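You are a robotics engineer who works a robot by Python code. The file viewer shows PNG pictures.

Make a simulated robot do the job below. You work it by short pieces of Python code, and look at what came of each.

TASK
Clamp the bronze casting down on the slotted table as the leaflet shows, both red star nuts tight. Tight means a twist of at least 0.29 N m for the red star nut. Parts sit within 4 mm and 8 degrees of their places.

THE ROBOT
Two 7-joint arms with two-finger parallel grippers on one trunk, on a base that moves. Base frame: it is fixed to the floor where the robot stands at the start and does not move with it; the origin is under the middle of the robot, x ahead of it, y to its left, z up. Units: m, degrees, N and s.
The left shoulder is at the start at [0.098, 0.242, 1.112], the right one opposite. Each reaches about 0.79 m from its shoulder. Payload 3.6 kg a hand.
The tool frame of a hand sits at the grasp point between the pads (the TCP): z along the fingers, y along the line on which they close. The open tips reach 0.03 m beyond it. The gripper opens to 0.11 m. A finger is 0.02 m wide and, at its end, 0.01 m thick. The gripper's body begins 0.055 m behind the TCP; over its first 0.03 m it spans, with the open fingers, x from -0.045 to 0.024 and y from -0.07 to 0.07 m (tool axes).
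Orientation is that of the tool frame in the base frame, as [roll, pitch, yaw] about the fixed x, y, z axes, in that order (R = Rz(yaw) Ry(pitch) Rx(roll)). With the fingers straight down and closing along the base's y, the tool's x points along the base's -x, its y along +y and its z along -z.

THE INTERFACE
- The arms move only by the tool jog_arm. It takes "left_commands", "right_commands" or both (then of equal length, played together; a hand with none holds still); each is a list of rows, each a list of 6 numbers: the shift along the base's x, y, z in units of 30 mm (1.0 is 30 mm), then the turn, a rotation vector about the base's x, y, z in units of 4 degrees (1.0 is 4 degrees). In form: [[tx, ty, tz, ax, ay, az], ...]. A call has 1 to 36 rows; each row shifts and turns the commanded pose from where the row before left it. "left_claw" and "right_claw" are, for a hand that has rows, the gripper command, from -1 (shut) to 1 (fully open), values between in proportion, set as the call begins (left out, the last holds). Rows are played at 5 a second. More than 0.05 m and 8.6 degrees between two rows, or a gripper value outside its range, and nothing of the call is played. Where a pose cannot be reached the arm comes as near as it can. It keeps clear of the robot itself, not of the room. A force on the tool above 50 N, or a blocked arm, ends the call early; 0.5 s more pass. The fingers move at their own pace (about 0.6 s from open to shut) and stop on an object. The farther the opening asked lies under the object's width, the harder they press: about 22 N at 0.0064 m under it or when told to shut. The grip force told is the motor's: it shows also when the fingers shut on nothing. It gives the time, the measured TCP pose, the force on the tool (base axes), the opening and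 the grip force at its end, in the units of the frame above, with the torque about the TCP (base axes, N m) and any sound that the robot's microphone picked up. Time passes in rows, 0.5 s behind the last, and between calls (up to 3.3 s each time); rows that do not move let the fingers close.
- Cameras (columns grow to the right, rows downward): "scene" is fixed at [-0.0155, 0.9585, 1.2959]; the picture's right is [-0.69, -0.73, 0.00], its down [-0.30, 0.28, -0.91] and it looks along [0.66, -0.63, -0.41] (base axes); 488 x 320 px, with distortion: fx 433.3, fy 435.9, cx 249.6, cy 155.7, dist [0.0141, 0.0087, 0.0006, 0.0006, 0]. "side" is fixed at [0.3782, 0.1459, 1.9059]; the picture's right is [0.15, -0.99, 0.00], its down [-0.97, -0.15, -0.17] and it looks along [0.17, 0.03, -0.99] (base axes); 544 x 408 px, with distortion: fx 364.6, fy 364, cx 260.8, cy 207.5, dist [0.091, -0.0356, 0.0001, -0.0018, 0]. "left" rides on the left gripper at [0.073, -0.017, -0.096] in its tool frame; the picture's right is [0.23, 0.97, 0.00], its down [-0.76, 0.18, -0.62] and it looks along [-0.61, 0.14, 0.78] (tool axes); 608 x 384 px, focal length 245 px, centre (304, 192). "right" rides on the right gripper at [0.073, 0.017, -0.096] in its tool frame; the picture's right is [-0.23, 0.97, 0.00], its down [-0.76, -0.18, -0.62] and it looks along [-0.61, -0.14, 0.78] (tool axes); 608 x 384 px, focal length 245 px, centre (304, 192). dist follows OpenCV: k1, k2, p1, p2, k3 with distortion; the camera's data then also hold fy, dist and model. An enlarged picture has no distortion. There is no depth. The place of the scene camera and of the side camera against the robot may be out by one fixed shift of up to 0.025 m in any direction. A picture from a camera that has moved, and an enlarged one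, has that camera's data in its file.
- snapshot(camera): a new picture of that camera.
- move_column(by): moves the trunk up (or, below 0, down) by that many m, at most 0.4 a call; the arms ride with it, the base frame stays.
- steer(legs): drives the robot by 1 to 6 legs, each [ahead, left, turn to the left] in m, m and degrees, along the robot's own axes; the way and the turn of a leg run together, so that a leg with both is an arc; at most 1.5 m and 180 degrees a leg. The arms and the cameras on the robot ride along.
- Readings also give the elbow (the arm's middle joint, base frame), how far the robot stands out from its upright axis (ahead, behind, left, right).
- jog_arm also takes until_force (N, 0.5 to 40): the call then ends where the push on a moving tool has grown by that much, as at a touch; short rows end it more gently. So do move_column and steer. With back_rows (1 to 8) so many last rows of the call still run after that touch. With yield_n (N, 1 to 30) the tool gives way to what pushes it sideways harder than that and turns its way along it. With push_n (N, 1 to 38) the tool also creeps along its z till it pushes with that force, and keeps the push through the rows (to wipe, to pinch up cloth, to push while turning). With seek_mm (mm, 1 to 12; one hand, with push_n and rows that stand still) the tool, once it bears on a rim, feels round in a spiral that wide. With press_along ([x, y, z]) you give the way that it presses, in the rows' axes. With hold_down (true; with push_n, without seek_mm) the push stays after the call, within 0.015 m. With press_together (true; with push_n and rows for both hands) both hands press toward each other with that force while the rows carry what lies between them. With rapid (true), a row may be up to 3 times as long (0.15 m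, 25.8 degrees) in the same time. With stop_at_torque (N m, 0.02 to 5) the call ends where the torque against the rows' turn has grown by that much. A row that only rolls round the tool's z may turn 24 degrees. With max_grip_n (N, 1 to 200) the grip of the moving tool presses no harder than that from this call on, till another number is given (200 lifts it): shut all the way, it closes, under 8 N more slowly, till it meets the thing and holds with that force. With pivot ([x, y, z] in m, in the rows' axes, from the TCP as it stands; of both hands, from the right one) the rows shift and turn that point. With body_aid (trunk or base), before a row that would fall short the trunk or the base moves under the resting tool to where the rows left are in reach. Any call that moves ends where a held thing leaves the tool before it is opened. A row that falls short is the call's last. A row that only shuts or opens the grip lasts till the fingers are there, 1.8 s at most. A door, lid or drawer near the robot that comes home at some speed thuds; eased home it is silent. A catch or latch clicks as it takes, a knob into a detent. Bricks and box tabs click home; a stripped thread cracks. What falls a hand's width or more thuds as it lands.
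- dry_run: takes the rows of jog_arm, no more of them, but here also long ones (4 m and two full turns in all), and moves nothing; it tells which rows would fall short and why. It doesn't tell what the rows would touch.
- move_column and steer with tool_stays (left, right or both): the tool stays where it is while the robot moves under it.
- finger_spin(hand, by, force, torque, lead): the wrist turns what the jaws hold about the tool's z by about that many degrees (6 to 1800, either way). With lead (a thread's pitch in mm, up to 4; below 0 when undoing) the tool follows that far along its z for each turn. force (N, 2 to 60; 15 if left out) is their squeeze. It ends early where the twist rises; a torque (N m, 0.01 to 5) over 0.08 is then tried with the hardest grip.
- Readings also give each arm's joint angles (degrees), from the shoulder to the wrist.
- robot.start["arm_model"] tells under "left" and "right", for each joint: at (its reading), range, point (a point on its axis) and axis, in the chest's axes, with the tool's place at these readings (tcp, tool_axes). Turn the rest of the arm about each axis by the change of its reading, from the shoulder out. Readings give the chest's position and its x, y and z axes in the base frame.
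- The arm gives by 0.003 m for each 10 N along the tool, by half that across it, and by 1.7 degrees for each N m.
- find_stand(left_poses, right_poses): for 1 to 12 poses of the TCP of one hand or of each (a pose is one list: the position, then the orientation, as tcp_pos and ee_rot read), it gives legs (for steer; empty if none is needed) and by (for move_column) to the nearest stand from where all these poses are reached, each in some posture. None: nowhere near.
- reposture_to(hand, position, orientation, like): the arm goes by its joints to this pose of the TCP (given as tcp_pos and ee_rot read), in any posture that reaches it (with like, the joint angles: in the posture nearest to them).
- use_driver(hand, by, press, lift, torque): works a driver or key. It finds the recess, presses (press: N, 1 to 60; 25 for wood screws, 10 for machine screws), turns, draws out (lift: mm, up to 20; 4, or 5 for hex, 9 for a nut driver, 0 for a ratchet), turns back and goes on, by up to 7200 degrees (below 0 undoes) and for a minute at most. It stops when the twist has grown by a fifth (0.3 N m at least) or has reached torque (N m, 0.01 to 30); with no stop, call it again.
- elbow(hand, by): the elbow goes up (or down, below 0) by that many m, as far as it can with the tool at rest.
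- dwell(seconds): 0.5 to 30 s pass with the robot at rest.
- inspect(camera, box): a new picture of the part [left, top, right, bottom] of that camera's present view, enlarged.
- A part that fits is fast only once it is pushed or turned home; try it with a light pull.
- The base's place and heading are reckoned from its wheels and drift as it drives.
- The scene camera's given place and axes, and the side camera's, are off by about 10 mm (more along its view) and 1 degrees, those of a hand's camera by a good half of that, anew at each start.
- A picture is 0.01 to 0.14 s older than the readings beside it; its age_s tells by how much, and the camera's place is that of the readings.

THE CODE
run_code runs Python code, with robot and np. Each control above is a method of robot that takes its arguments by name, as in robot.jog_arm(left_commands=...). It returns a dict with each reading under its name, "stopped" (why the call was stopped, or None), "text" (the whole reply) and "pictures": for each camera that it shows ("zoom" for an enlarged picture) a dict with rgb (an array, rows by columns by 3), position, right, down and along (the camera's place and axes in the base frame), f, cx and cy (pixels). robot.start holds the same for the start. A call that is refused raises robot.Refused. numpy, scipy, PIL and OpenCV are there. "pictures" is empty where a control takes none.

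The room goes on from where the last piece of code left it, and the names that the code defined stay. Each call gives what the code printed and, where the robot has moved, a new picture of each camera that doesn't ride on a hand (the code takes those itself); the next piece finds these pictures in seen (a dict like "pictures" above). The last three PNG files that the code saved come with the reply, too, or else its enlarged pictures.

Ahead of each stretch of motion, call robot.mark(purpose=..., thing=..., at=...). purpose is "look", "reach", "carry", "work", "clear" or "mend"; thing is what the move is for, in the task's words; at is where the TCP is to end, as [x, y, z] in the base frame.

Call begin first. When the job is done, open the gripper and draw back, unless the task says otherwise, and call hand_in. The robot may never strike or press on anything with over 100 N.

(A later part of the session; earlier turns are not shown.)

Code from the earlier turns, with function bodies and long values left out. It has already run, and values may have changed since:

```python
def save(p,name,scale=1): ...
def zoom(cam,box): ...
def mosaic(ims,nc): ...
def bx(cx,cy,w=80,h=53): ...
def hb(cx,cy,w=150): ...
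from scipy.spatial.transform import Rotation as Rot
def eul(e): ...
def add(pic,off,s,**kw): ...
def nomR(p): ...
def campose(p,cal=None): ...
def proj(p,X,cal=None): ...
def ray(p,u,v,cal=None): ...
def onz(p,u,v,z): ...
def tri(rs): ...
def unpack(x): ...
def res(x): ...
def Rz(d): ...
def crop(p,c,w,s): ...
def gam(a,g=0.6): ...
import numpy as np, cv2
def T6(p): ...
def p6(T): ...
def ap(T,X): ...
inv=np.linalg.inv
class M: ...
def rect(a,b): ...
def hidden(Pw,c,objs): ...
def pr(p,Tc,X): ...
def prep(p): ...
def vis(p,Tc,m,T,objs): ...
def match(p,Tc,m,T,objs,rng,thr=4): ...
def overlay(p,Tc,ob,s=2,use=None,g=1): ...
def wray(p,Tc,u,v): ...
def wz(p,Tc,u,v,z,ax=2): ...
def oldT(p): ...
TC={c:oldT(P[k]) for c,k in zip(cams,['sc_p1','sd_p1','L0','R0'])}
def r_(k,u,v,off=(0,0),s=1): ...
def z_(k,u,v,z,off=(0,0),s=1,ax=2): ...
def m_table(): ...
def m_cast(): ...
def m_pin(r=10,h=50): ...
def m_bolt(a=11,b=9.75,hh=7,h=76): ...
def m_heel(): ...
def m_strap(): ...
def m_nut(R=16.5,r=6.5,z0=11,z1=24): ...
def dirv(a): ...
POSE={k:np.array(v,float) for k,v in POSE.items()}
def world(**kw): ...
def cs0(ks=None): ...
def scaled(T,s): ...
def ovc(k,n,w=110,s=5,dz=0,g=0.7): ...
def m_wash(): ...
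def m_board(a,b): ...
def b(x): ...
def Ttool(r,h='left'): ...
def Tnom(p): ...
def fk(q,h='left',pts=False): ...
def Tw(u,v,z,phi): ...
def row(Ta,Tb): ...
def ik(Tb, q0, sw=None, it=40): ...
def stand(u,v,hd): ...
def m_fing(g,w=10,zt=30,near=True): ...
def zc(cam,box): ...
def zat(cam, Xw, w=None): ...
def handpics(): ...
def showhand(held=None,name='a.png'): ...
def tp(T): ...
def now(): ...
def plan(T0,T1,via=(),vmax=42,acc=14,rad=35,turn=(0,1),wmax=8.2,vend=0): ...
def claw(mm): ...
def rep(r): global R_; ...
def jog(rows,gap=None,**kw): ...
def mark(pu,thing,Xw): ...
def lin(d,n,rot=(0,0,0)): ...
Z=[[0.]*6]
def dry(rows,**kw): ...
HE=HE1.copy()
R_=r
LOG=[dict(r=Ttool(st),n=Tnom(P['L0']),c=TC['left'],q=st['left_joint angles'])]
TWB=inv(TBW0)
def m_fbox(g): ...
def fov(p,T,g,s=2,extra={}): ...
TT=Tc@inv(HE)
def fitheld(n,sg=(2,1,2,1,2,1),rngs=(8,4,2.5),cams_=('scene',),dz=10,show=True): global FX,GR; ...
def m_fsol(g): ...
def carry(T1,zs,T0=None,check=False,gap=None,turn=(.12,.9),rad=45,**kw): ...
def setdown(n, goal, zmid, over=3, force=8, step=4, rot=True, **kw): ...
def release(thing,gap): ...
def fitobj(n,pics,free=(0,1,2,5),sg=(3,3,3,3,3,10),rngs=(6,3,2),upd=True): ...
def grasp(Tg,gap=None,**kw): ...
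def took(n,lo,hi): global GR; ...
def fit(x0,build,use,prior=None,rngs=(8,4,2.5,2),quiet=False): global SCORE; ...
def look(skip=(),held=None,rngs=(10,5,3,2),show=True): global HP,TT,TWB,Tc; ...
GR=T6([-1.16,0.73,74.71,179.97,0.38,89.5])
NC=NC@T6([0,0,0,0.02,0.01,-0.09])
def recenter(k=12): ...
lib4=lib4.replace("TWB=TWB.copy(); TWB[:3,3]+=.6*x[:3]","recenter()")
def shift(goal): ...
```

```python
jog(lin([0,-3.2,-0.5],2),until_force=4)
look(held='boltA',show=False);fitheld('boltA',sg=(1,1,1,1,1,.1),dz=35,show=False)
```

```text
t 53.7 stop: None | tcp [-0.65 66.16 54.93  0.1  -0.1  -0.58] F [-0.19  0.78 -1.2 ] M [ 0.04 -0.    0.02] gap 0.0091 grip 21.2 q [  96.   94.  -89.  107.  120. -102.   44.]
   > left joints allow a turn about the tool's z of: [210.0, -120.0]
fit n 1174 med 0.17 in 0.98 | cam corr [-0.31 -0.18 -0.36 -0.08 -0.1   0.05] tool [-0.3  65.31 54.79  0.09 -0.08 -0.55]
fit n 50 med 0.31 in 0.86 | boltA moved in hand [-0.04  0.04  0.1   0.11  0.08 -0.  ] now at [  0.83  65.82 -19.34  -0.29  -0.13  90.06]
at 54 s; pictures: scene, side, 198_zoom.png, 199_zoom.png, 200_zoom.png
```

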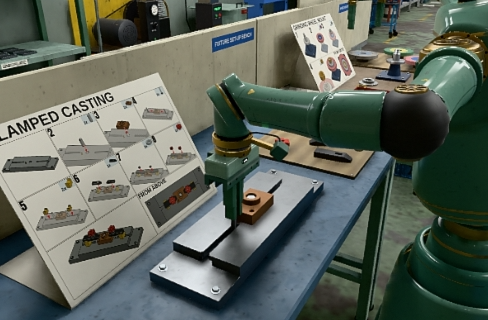

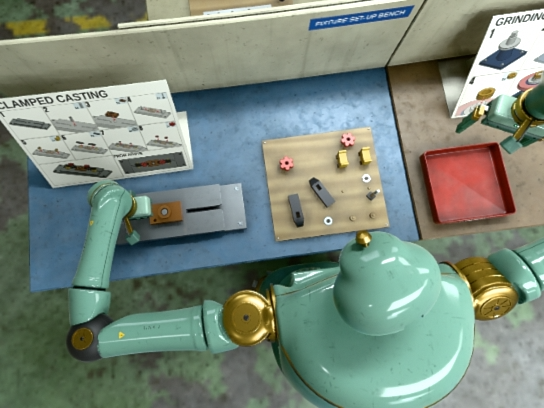

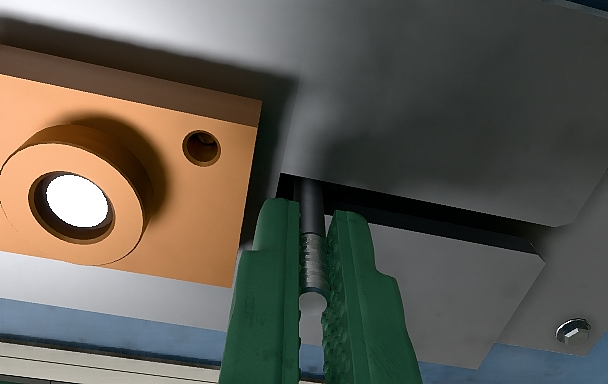

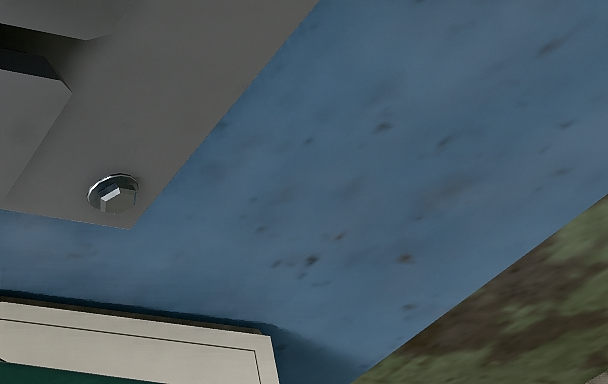

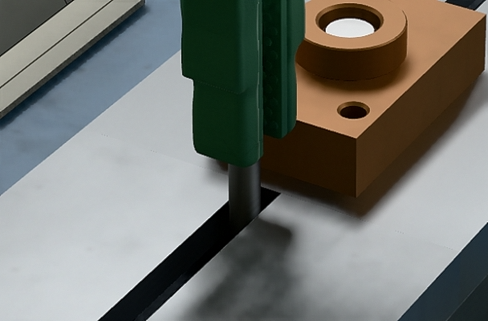

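```python
POSE['boltA']=np.array([0.6,66,-20,0,0,90.])
release('T-bolt',28)
mark('reach','second T-bolt',(-20.9,-610,46))
carry(Tw(-20.9,-610,88,-52.7),135)
look()
fitobj('boltB',HP,free=(0,1,5))
fx=[zat('scene',[0,66,25]),zat('side',[0,66,25])];fitobj('boltA',fx,free=(0,1,2))
save(mosaic([overlay(p,TC[p['cam']],world(),1.5) for p in fx],2),'b.png')
```

```text
t 54.8 stop: None | tcp [-0.51 65.79 55.13 -0.    0.   -0.58] F [ 0.8  -0.13 -0.2 ] M [ 0.04 -0.01  0.05] gap 0.0281 grip 0.0 q [  96.   94.  -89.  107.  120. -102.   44.]
   > left_mean force: [-0.03, 0.19, -1.89]
   > left joints allow a turn about the tool's z of: [210.0, -120.0]
22 rows: every row is in reach
t 59.6 stop: None | tcp [ -21.73 -611.73   85.33    0.34    0.38  -52.48] F [-0.02 -0.41  0.6 ] M [-0.01  0.01  0.02] gap 0.0281 grip 0.0 q [  99.  -16.  -86.   84.  125. -116.   86.]
   > left joints allow a turn about the tool's z of: [280.0, -120.0]
fit n 1848 med 0.31 in 0.87 | cam corr [ 2.96  0.58  0.27  0.02  0.07 -0.03] tool [ -19.23 -611.54   86.2     0.3     0.34  -52.55]
fit n 330 med 0.13 in 0.94 | boltB [ -20.89 -610.01  -30.      0.      0.     37.09]
fit n 145 med 0.26 in 0.84 | boltA [  0.8   65.74 -19.93   0.     0.    90.  ]
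at 60 s; pictures: scene, side, a.png, b.png
```

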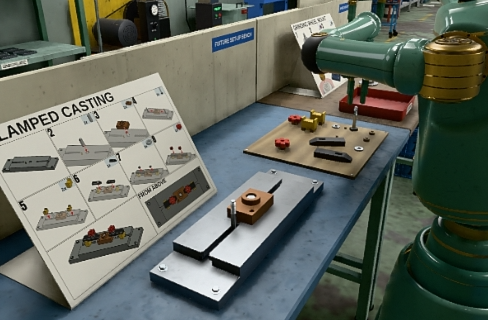

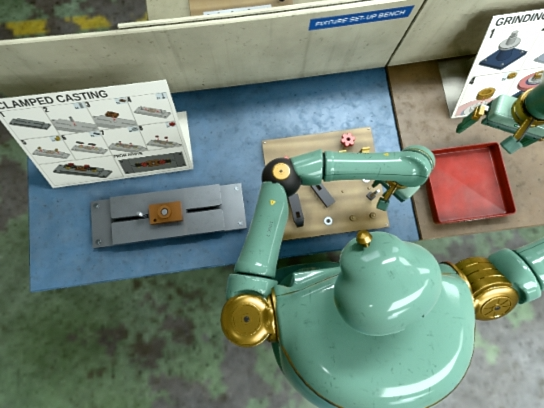

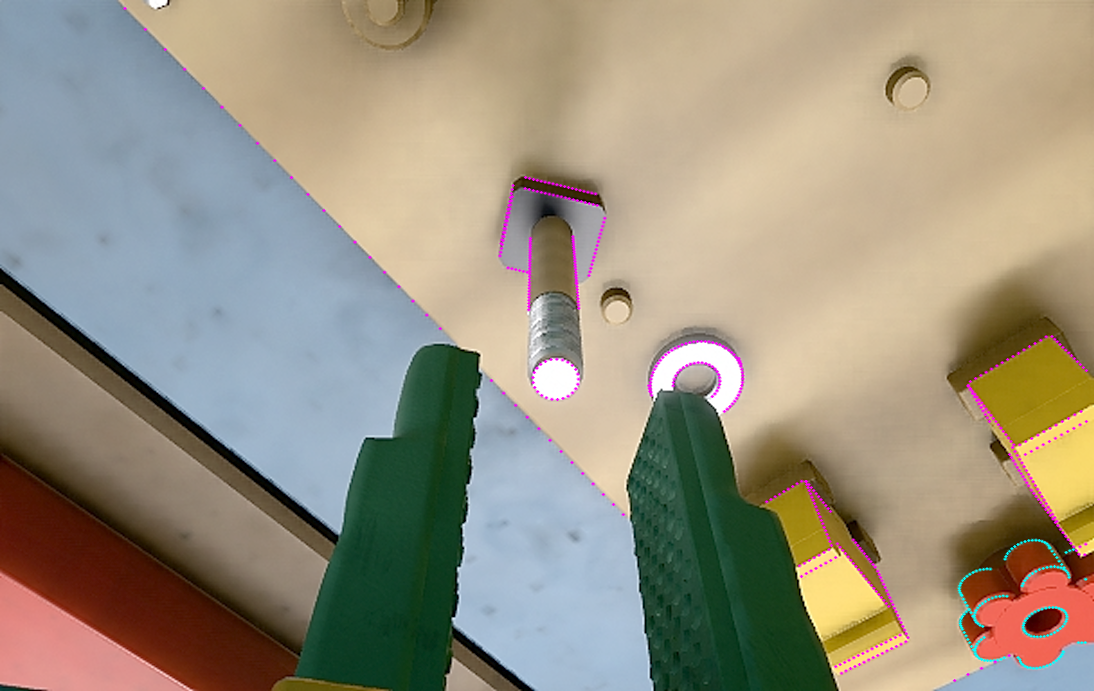

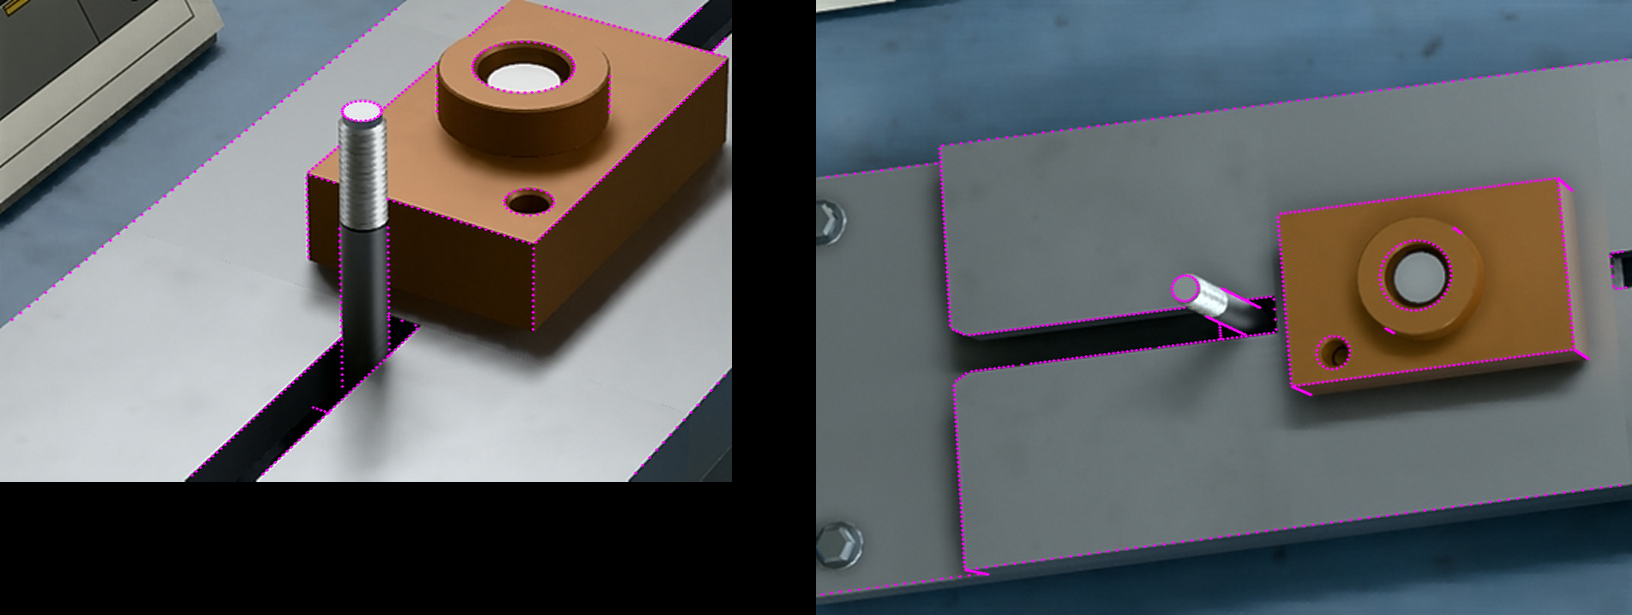

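```python
grasp(Tw(-20.6,-610.2,47,-52.9))
took('boltB',7,11)
mark('carry','second T-bolt',(0,-66,56.5))
carry(T6([1.5,-181,-11,0,0,90])@inv(GR),115,turn=(.15,.85))
look(held='boltB',show=False);fitheld('boltB',sg=(2,1,2,1,2,5),dz=25)
for l in LOG: print((l['c']@inv(HE))[:3,3], .5*((l['c']@inv(HE))[:3,3]-(TWB@l['r'])[:3,3])+.5*(l['c'][:3,3]-(TWB@l['n']@NC)[:3,3]))
print(R_['robot x, y, heading'],R_['chest position'])
```

```text
t 60.9 stop: None | tcp [ -22.61 -609.97   46.77   -0.2     0.1   -52.58] F [-0.48  0.14  0.  ] M [-0.03 -0.04  0.01] gap 0.0281 grip 0.0 q [  92.  -15.  -88.   85.  118. -115.   85.]
   > left joints allow a turn about the tool's z of: [280.0, -110.0]
t 61.6 stop: None | tcp [ -23.11 -610.24   47.27   -0.08   -0.06  -53.08] F [ 0.62 -0.39  1.6 ] M [-0.06  0.01  0.  ] gap 0.0089 grip 21.6 q [  92.  -15.  -88.   85.  118. -115.   84.]
   > left_mean force: [0.0, -0.34, 0.04]
   > left joints allow a turn about the tool's z of: [280.0, -110.0]
fit n 1087 med 0.38 in 0.86 | cam corr [2.57 0.24 0.17 0.02 0.03 0.03] tool [ -21.3  -609.43   47.16   -0.13    0.13  -53.03]
fit n 245 med 0.15 in 0.97 | boltB [ -20.9  -609.93  -30.      0.      0.     37.26]
GR [  -0.6     0.26   77.16 -179.97    0.18   89.71]
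16 rows: every row is in reach
t 65.3 stop: None | tcp [   1.29 -180.52   64.94   -0.2    -0.4    -0.08] F [ 0.89 -0.88 -0.8 ] M [-0.02  0.01  0.  ] gap 0.0089 grip 22.3 q [  97.   68.  -88.  133.  121. -108.   99.]
   > left joints allow a turn about the tool's z of: [300.0, -70.0]
fit n 1249 med 0.22 in 0.97 | cam corr [-0.1  -0.27 -0.07 -0.11  0.05  0.05] tool [   1.4  -181.68   65.11   -0.2    -0.35   -0.1 ]
fit n 225 med 0.13 in 0.95 | boltB moved in hand [ 0.07  0.13 -0.17  0.15  0.01  0.18] now at [   2.39 -181.7   -11.88   -0.31    0.17   90.01]
[-140.53 -244.79  295.38] [-0.93 -0.49 -0.59]
[  60.68 -289.03  295.09] [ 0.97  0.54 -0.85]
[ -30.88 -560.47   65.71] [2.18 0.39 0.31]
[ -30.23 -561.44   28.31] [ 2.46  0.18 -1.  ]
[-0.83  1.3  67.07] [ 0.07 -0.61 -0.03]
[ 0.18 -0.77 38.14] [ 0.14  0.18 -0.44]
[ 131.9  -472.49   45.65] [ 1.22  0.43 -0.44]
[ 132.53 -472.68    4.15] [0.87 0.72 0.65]
[-1.57 -0.4  74.09] [-0.07 -0.13 -0.09]
[-0.38  0.58 34.13] [-0.13  0.33  0.08]
[  14.8  -556.85   90.58] [ 1.95 -0.19 -0.72]
[   9.65 -555.64   44.72] [ 3.56 -0.99  1.13]
[ -4.7  180.41  63.09] [-0.18  0.37  0.06]
[  0.6  173.72  54.02] [-1.09  0.04 -0.42]
[-0.48 75.28 54.81] [ 0.48  0.03 -0.65]
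[-0.43 67.62 54.81] [-0.51 -0.03  0.44]
[-0.3  65.31 54.79] [-0.22 -0.13 -0.43]
[ -19.23 -611.54   86.2 ] [3.   0.54 0.05]
[ -21.3  -609.43   47.16] [2.64 0.26 0.06]
[   1.4  -181.68   65.11] [ 0.07 -0.25 -0.05]
[0.2674, -0.1087, 16.1] [0.3427, -0.0847, 1.1159]
at 65 s; pictures: scene, side, a.png
```

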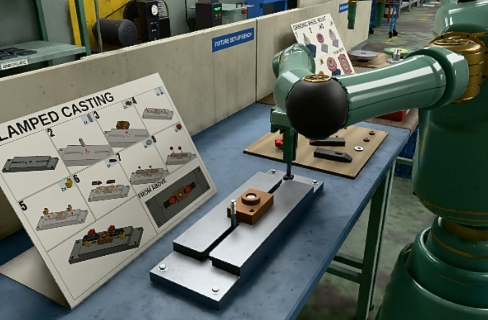

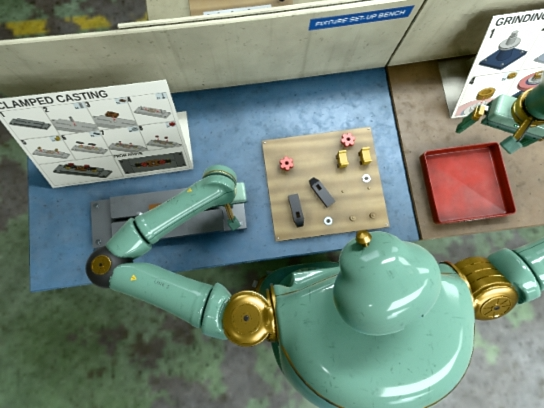

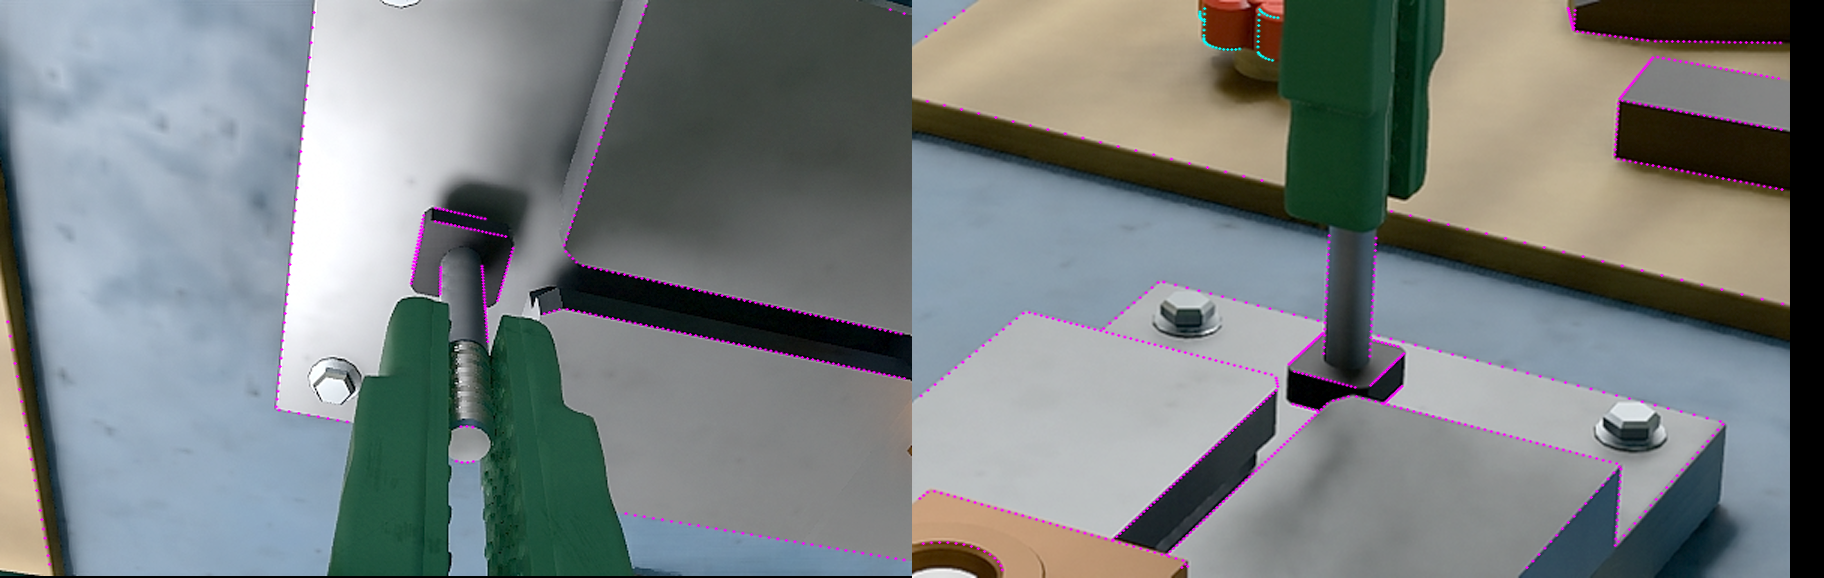

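```python
TWB=T6([0,0,0,0,0,0.23])@TWB
A_=np.eye(4);A_[:3,:3]=Rot.from_rotvec(np.radians(-0.23)*(HE[:3,:3].T@[0,0,-1])).as_matrix();NC=NC@A_
recenter(20)
jog(lin(shift([0.2,-174,-19.7]),3),until_force=8)
look(held='boltB',show=False);fitheld('boltB',sg=(1,1,1,1,1,3),dz=25)
```

```text
t 66.3 stop: None | tcp [  -0.65 -172.25   58.12   -0.3    -0.3     0.05] F [-0.23 -0.45 -0.3 ] M [-0.02 -0.02  0.02] gap 0.0089 grip 22.1 q [  96.   70.  -88.  133.  119. -107.   97.]
   > left joints allow a turn about the tool's z of: [300.0, -80.0]
fit n 1176 med 0.24 in 0.97 | cam corr [-0.6  -0.33  0.28 -0.05  0.06  0.07] tool [  -0.65 -172.97   57.71   -0.24   -0.36   -0.13]
fit n 181 med 0.13 in 0.96 | boltB moved in hand [ 0.05  0.04 -0.04  0.05 -0.02  0.01] now at [   0.32 -173.05  -19.24   -0.33    0.25   89.96]
at 66 s; pictures: scene, side, a.png
```

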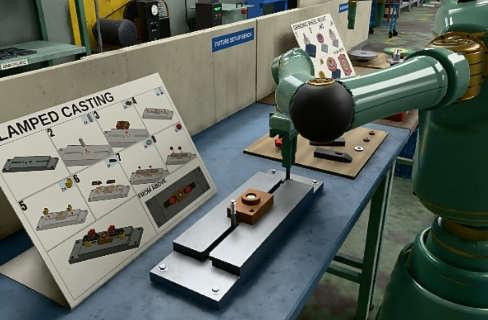

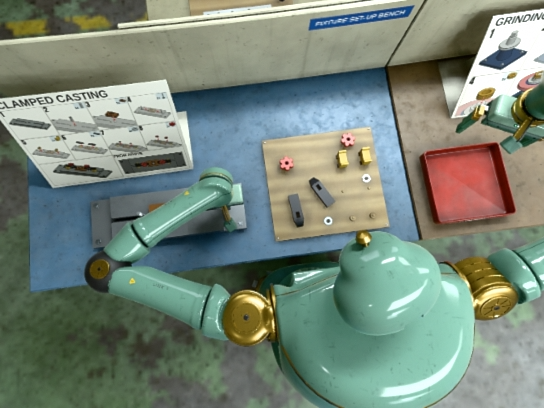

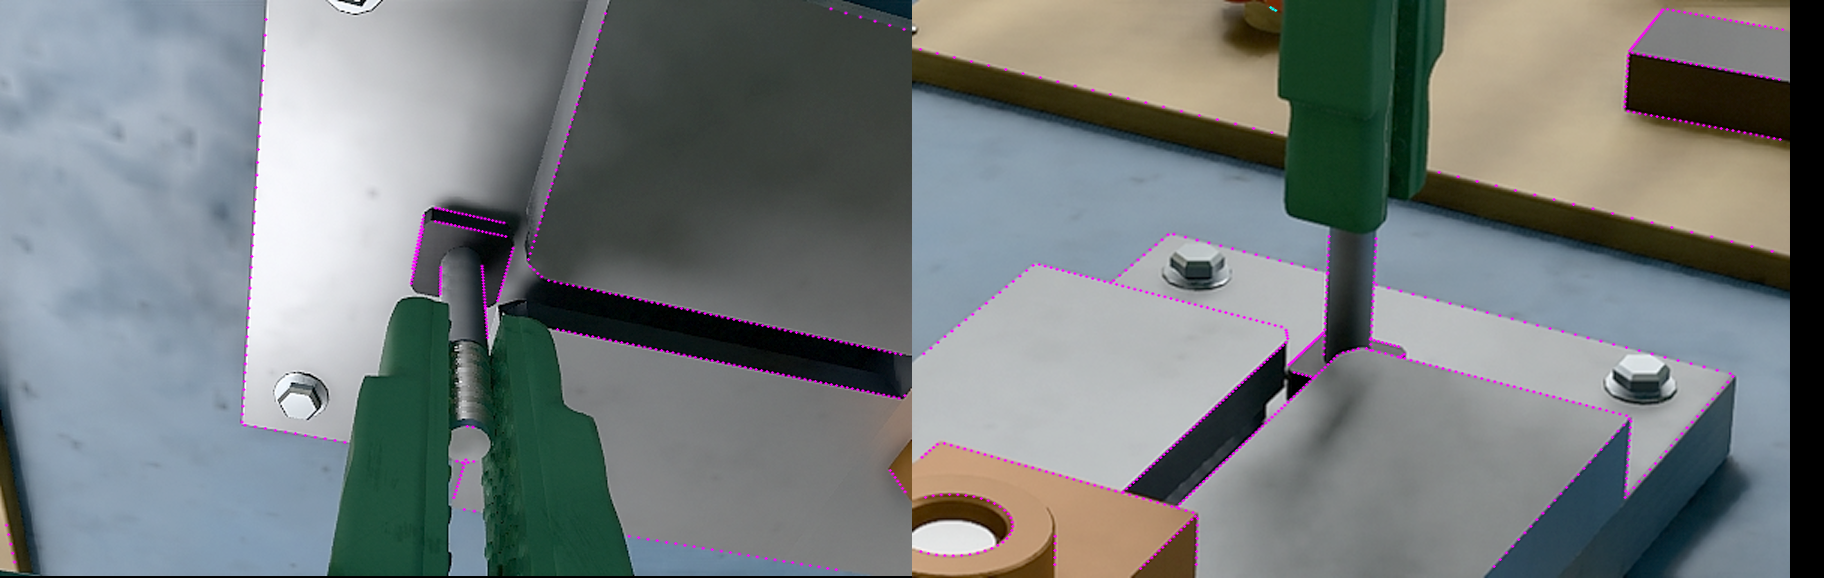

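```python
jog(lin([0,1.5,-0.6],1)+lin([0,105.6,0],22),until_force=11)
look(held='boltB',show=False);fitheld('boltB',sg=(1,1,1,1,1,.1),dz=35)
```

```text
t 71.3 stop: None | tcp [ -1.66 -65.93  58.64   0.1   -0.2    0.05] F [ 0.03  0.1  -2.1 ] M [-0.03 -0.01  0.  ] gap 0.0089 grip 21.8 q [  93.   85.  -85.  126.  120. -105.   73.]
   > left joints allow a turn about the tool's z of: [240.0, -100.0]
fit n 1268 med 0.28 in 0.98 | cam corr [-0.15  0.77 -0.08 -0.13  0.02  0.01] tool [ -1.01 -66.39  57.8    0.01  -0.16  -0.18]
fit n 47 med 0.13 in 0.91 | boltB moved in hand [-0.05  0.08  0.15  0.1   0.08  0.  ] now at [ -0.33 -66.16 -19.31  -0.06   0.11  89.91]
at 71 s; pictures: scene, side, a.png
```

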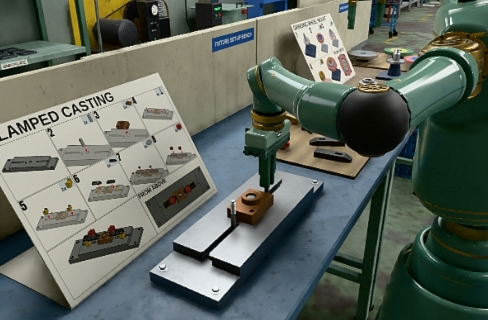

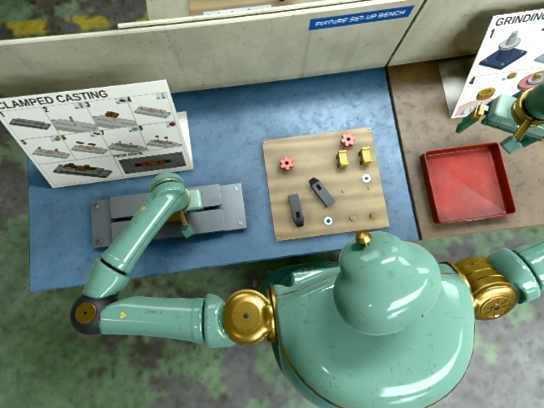

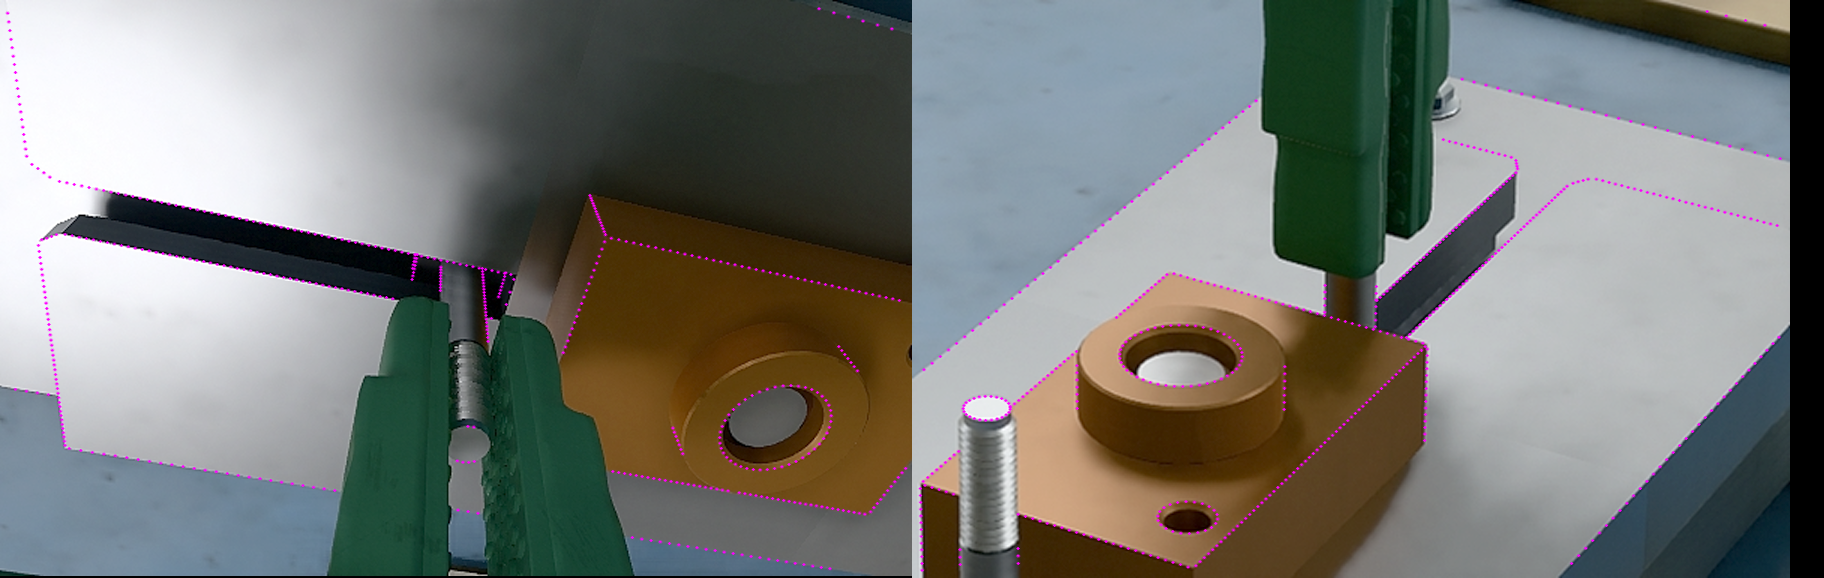

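```python
POSE['boltB']=np.array([-0.3,-66.2,-20,0,0,90.])
release('second T-bolt',35)
mark('reach','yellow heel block',(100,-540,16))
carry(Tw(100,-540,54,0),135)
look()
fitobj('heel1',HP,free=(0,1,5))
def check(n,dz=10,free=(0,1,2,5),name='b.png',**kw):
    c=POSE[n][:3]+[0,0,dz];fx=[zat('scene',c),zat('side',c)];fitobj(n,fx,free=free,**kw)
    save(mosaic([overlay(p,TC[p['cam']],world(),1.3) for p in fx],2),name)
check('boltB',45,(0,1,2))
```

```text
t 71.9 stop: None | tcp [ -1.28 -66.89  58.29   0.1   -0.2    0.05] F [ 0.08  0.29 -0.5 ] M [ 0.    0.01 -0.03] gap 0.035 grip 0.0 q [  93.   85.  -85.  126.  120. -105.   74.]
   > left_mean force: [-0.05, -0.28, -0.62]
   > left joints allow a turn about the tool's z of: [240.0, -100.0]
18 rows: every row is in reach
t 75.9 stop: None | tcp [  99.87 -540.51   55.99    0.     -0.1     0.15] F [ 0.92  1.4  -0.3 ] M [-0.01  0.    0.03] gap 0.035 grip 0.0 q [  98.   -4.  -90.   74.  120. -109.  114.]
   > left joints allow a turn about the tool's z of: [310.0, -90.0]
fit n 1660 med 0.43 in 0.8 | cam corr [-0.83  0.   -0.88 -0.04 -0.07  0.05] tool [  99.37 -541.     54.52    0.02   -0.13   -0.11]
fit n 386 med 0.34 in 0.83 | heel1 [ 100.1  -539.84  -20.      0.      0.      0.05]
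fit n 147 med 0.14 in 0.94 | boltB [ -0.14 -66.39 -20.06   0.     0.    90.  ]
at 76 s; pictures: scene, side, a.png, b.png
```

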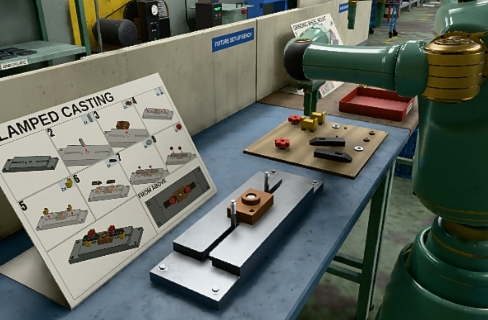

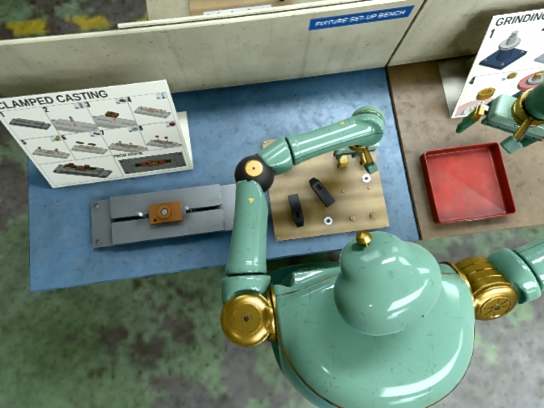

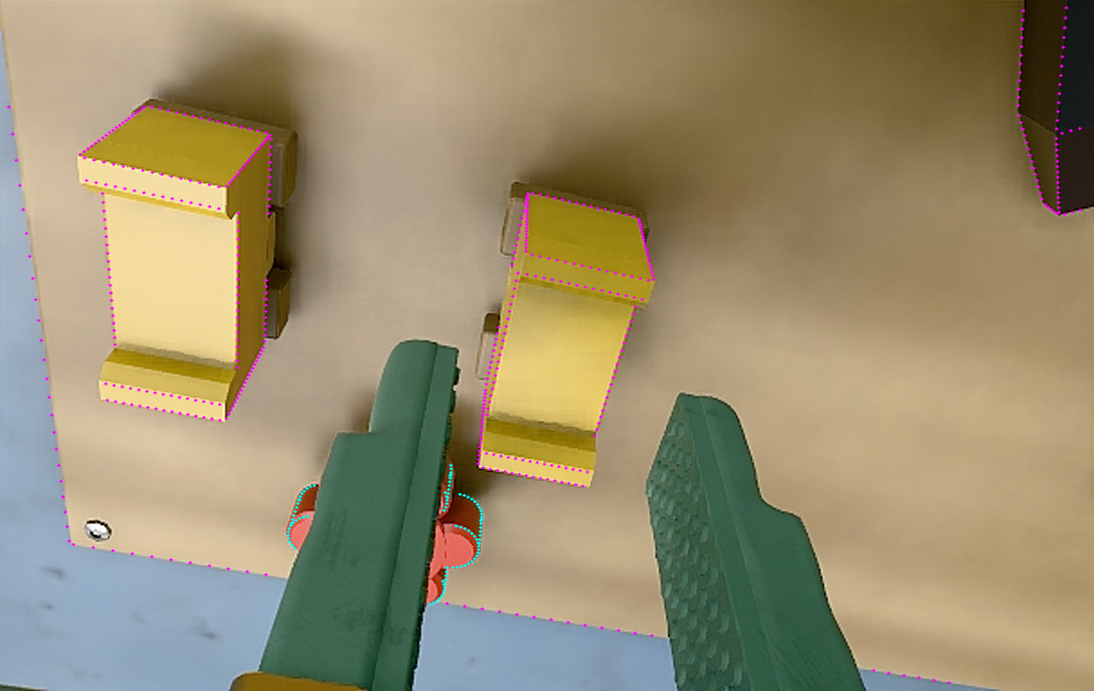

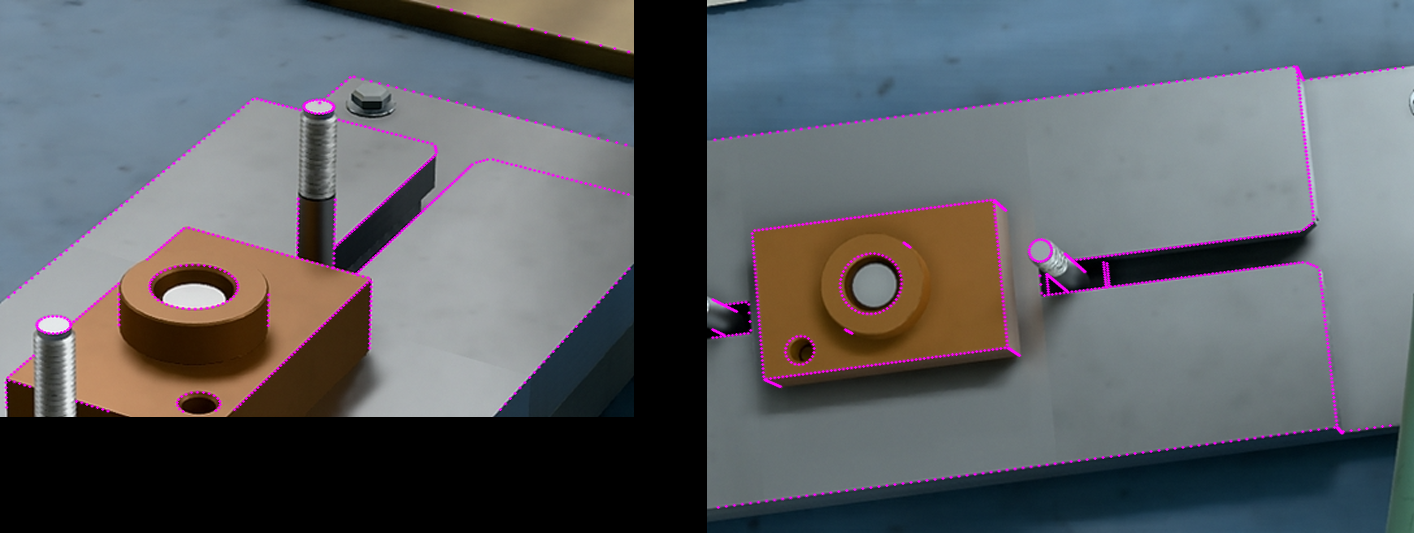

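```python
grasp(Tw(100,-539.9,16,0))
took('heel1',19,23.5)
mark('carry','yellow heel block',(0,112,36))
carry(T6([0,112,14,0,0,0])@inv(GR),130)
look(held='heel1',show=False);fitheld('heel1')
```

```text
t 77.2 stop: None | tcp [ 101.54 -538.7    14.79    0.     -0.2     0.05] F [-0.38  0.11  1.3 ] M [-0.01  0.   -0.01] gap 0.035 grip 0.1 q [  94.   -4.  -91.   73.  115. -106.  111.]
   > left joints allow a turn about the tool's z of: [300.0, -90.0]
t 77.8 stop: None | tcp [ 101.47 -538.58   15.19    0.1     0.      0.25] F [-0.99 -0.55  0.5 ] M [-0.06  0.01  0.  ] gap 0.0217 grip 21.5 q [  94.   -4.  -91.   74.  115. -106.  112.]
   > left_mean force: [-0.08, -0.08, -0.15]
   > left joints allow a turn about the tool's z of: [300.0, -90.0]
fit n 821 med 0.36 in 0.78 | cam corr [-1.62 -0.36 -0.09 -0.03 -0.03 -0.  ] tool [ 100.02 -538.85   15.35    0.03   -0.07    0.18]
fit n 186 med 0.3 in 0.76 | heel1 [ 100.28 -538.51  -20.      0.      0.      0.  ]
GR [  -0.21    0.32   35.35  179.97   -0.07 -179.82]
23 rows: every row is in reach
t 82.9 stop: None | tcp [  0.13 112.49  50.54   0.1    0.     0.25] F [ 0.43 -0.33 -1.7 ] M [0.02 0.   0.01] gap 0.0217 grip 21.8 q [  89.   94.  -84.   98.  120. -100.   35.]
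   > left joints allow a turn about the tool's z of: [200.0, -130.0]
fit n 985 med 0.16 in 0.97 | cam corr [-0.49 -0.66 -0.98 -0.05 -0.11  0.09] tool [ -0.46 111.12  49.17   0.07  -0.04   0.15]
fit n 219 med 0.37 in 0.81 | heel1 moved in hand [-0.02 -0.13 -0.17  0.09  0.58  0.27] now at [ -0.34 111.33  13.99  -0.05   0.62  -0.29]
at 83 s; pictures: scene, side, a.png
```

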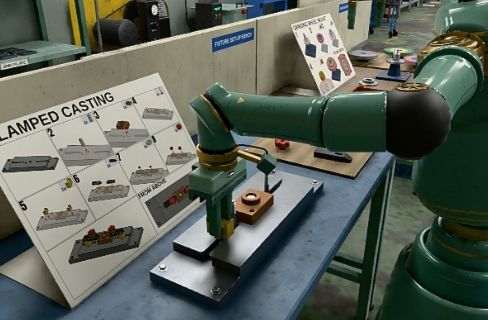

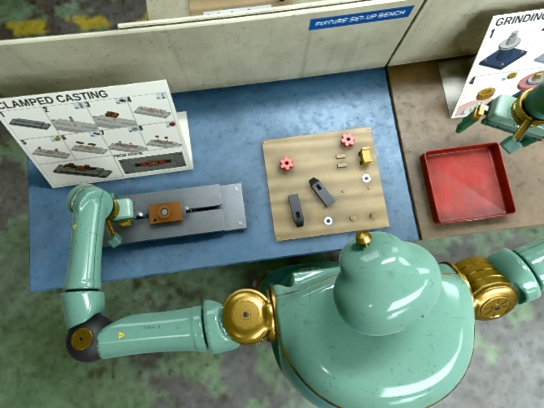

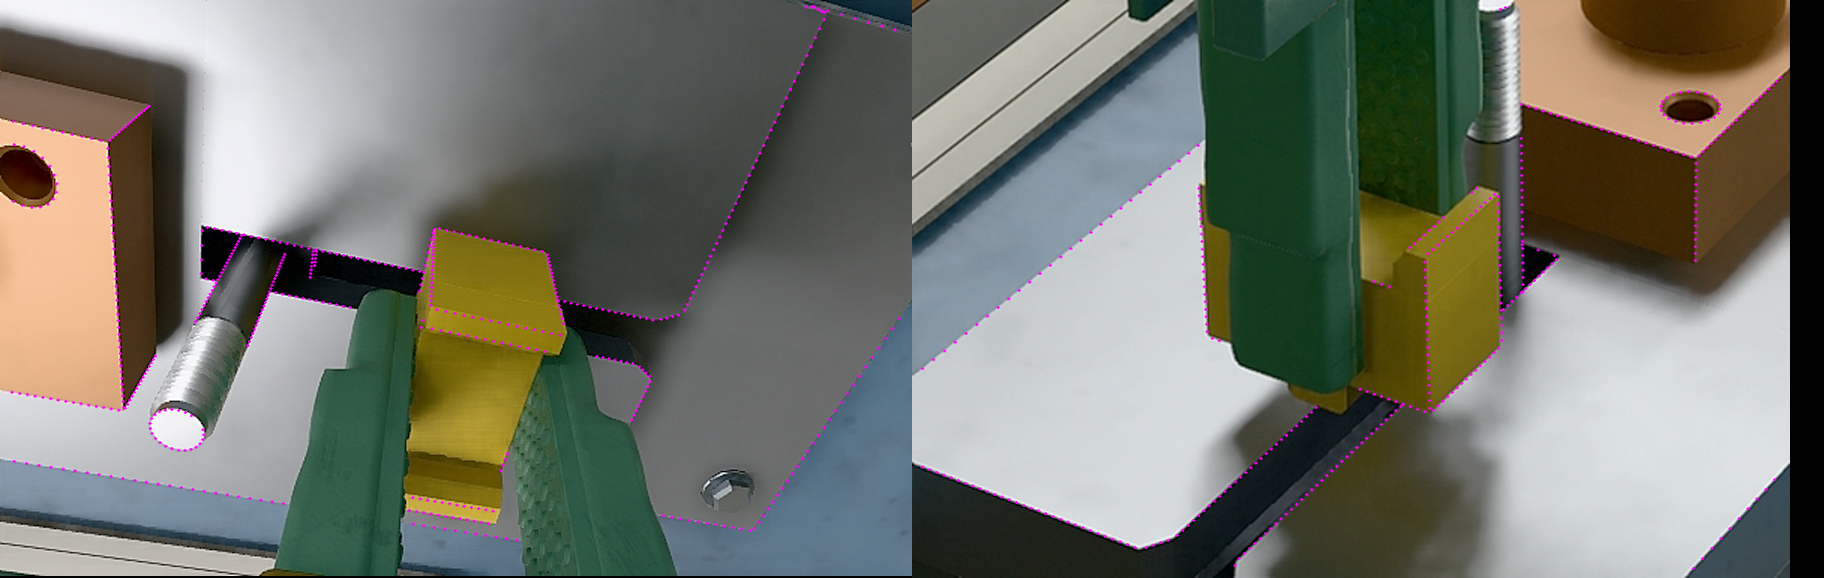

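```python
setdown('heel1',[0,112,0,0,0,0],8,over=3,force=6,rot=False)
look(held='heel1',show=False);fitheld('heel1')
```

```text
corr [ 0.34  0.67 -5.99] [0. 0. 0.]
t 84.7 stop: stopped in row 5 (left hand): the force on the tool changed by as much as was asked; the commanded pose now lies on the row's line, as far along as the tool got | tcp [ -0.22 112.47  35.43   0.1    0.1    0.25] F [-1.21 -1.32  0.1 ] M [ 0.02  0.07 -0.05] gap 0.0217 grip 21.8 q [ 88.  94. -85.  97. 119. -96.  33.]
   > left joints allow a turn about the tool's z of: [200.0, -140.0]
   > stopped in row 5 (left hand): the force on the tool changed by as much as was asked; the commanded pose now lies on the row's line, as far along as the tool got
fit n 829 med 0.17 in 0.96 | cam corr [ 0.27  0.78 -0.23 -0.02 -0.   -0.  ] tool [  0.31 112.5   35.26   0.07   0.05   0.13]
fit n 214 med 0.4 in 0.83 | heel1 moved in hand [-0.02 -0.02  0.11 -0.11 -0.75 -0.  ] now at [  0.56 112.72  -0.03   0.06  -0.04  -0.31]
at 85 s; pictures: scene, side, a.png
```

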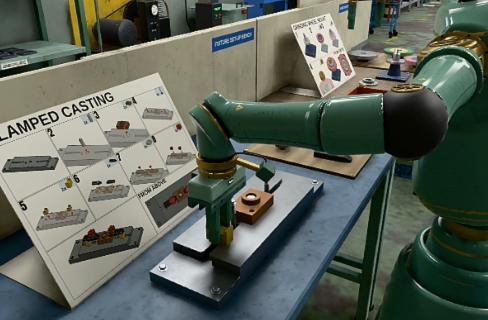

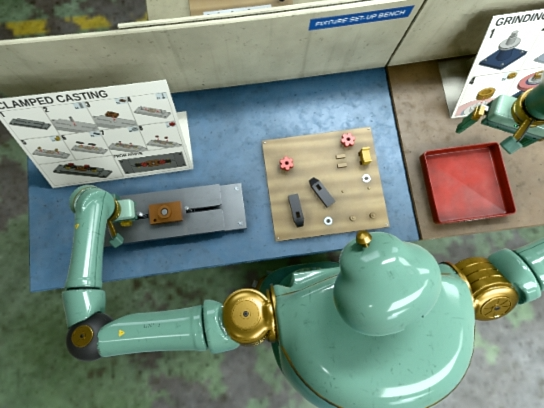

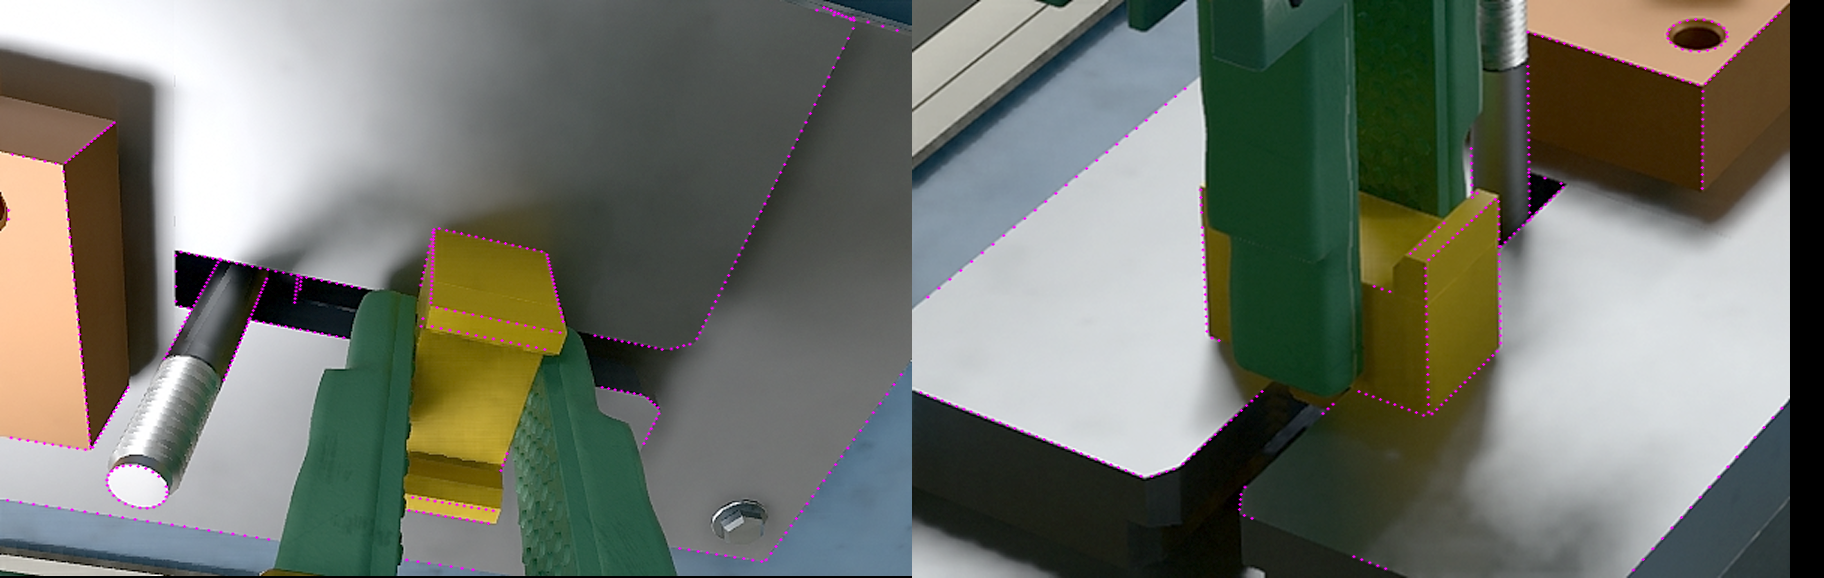

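```python
POSE['heel1']=np.array([0.5,112.7,0,0,0,0.])
release('yellow heel block',33)
mark('reach','second heel block',(100,-610,16))
carry(Tw(100,-609.8,54,0),138)
look()
fitobj('heel2',HP,free=(0,1,5))
check('heel1',15)
```

```text
t 85.3 stop: None | tcp [  2.17 111.93  34.73   0.1    0.1    0.25] F [ 0.11 -0.34 -0.2 ] M [ 0.01  0.01 -0.01] gap 0.0325 grip 0.1 q [ 88.  94. -85.  97. 119. -96.  34.]
   > left_mean force: [-0.74, -0.12, -0.35]
   > left joints allow a turn about the tool's z of: [200.0, -140.0]
25 rows: every row is in reach
t 90.7 stop: None | tcp [  99.67 -608.49   53.73    0.2     0.1     0.25] F [ 0.54  0.05 -0.9 ] M [ 0.02  0.   -0.01] gap 0.0325 grip 0.1 q [  96.  -19.  -86.   54.  117. -112.  110.]
   > left joints allow a turn about the tool's z of: [290.0, -80.0]
fit n 1121 med 0.39 in 0.8 | cam corr [-0.76  0.06 -1.02 -0.03 -0.09 -0.09] tool [  99.39 -609.14   52.62    0.1     0.05    0.15]
fit n 367 med 0.34 in 0.77 | heel2 [ 100.1  -609.8   -20.      0.      0.      0.15]
fit n 382 med 0.32 in 0.84 | heel1 [  0.38 112.66   0.08   0.     0.    -0.08]
at 91 s; pictures: scene, side, a.png, b.png
```

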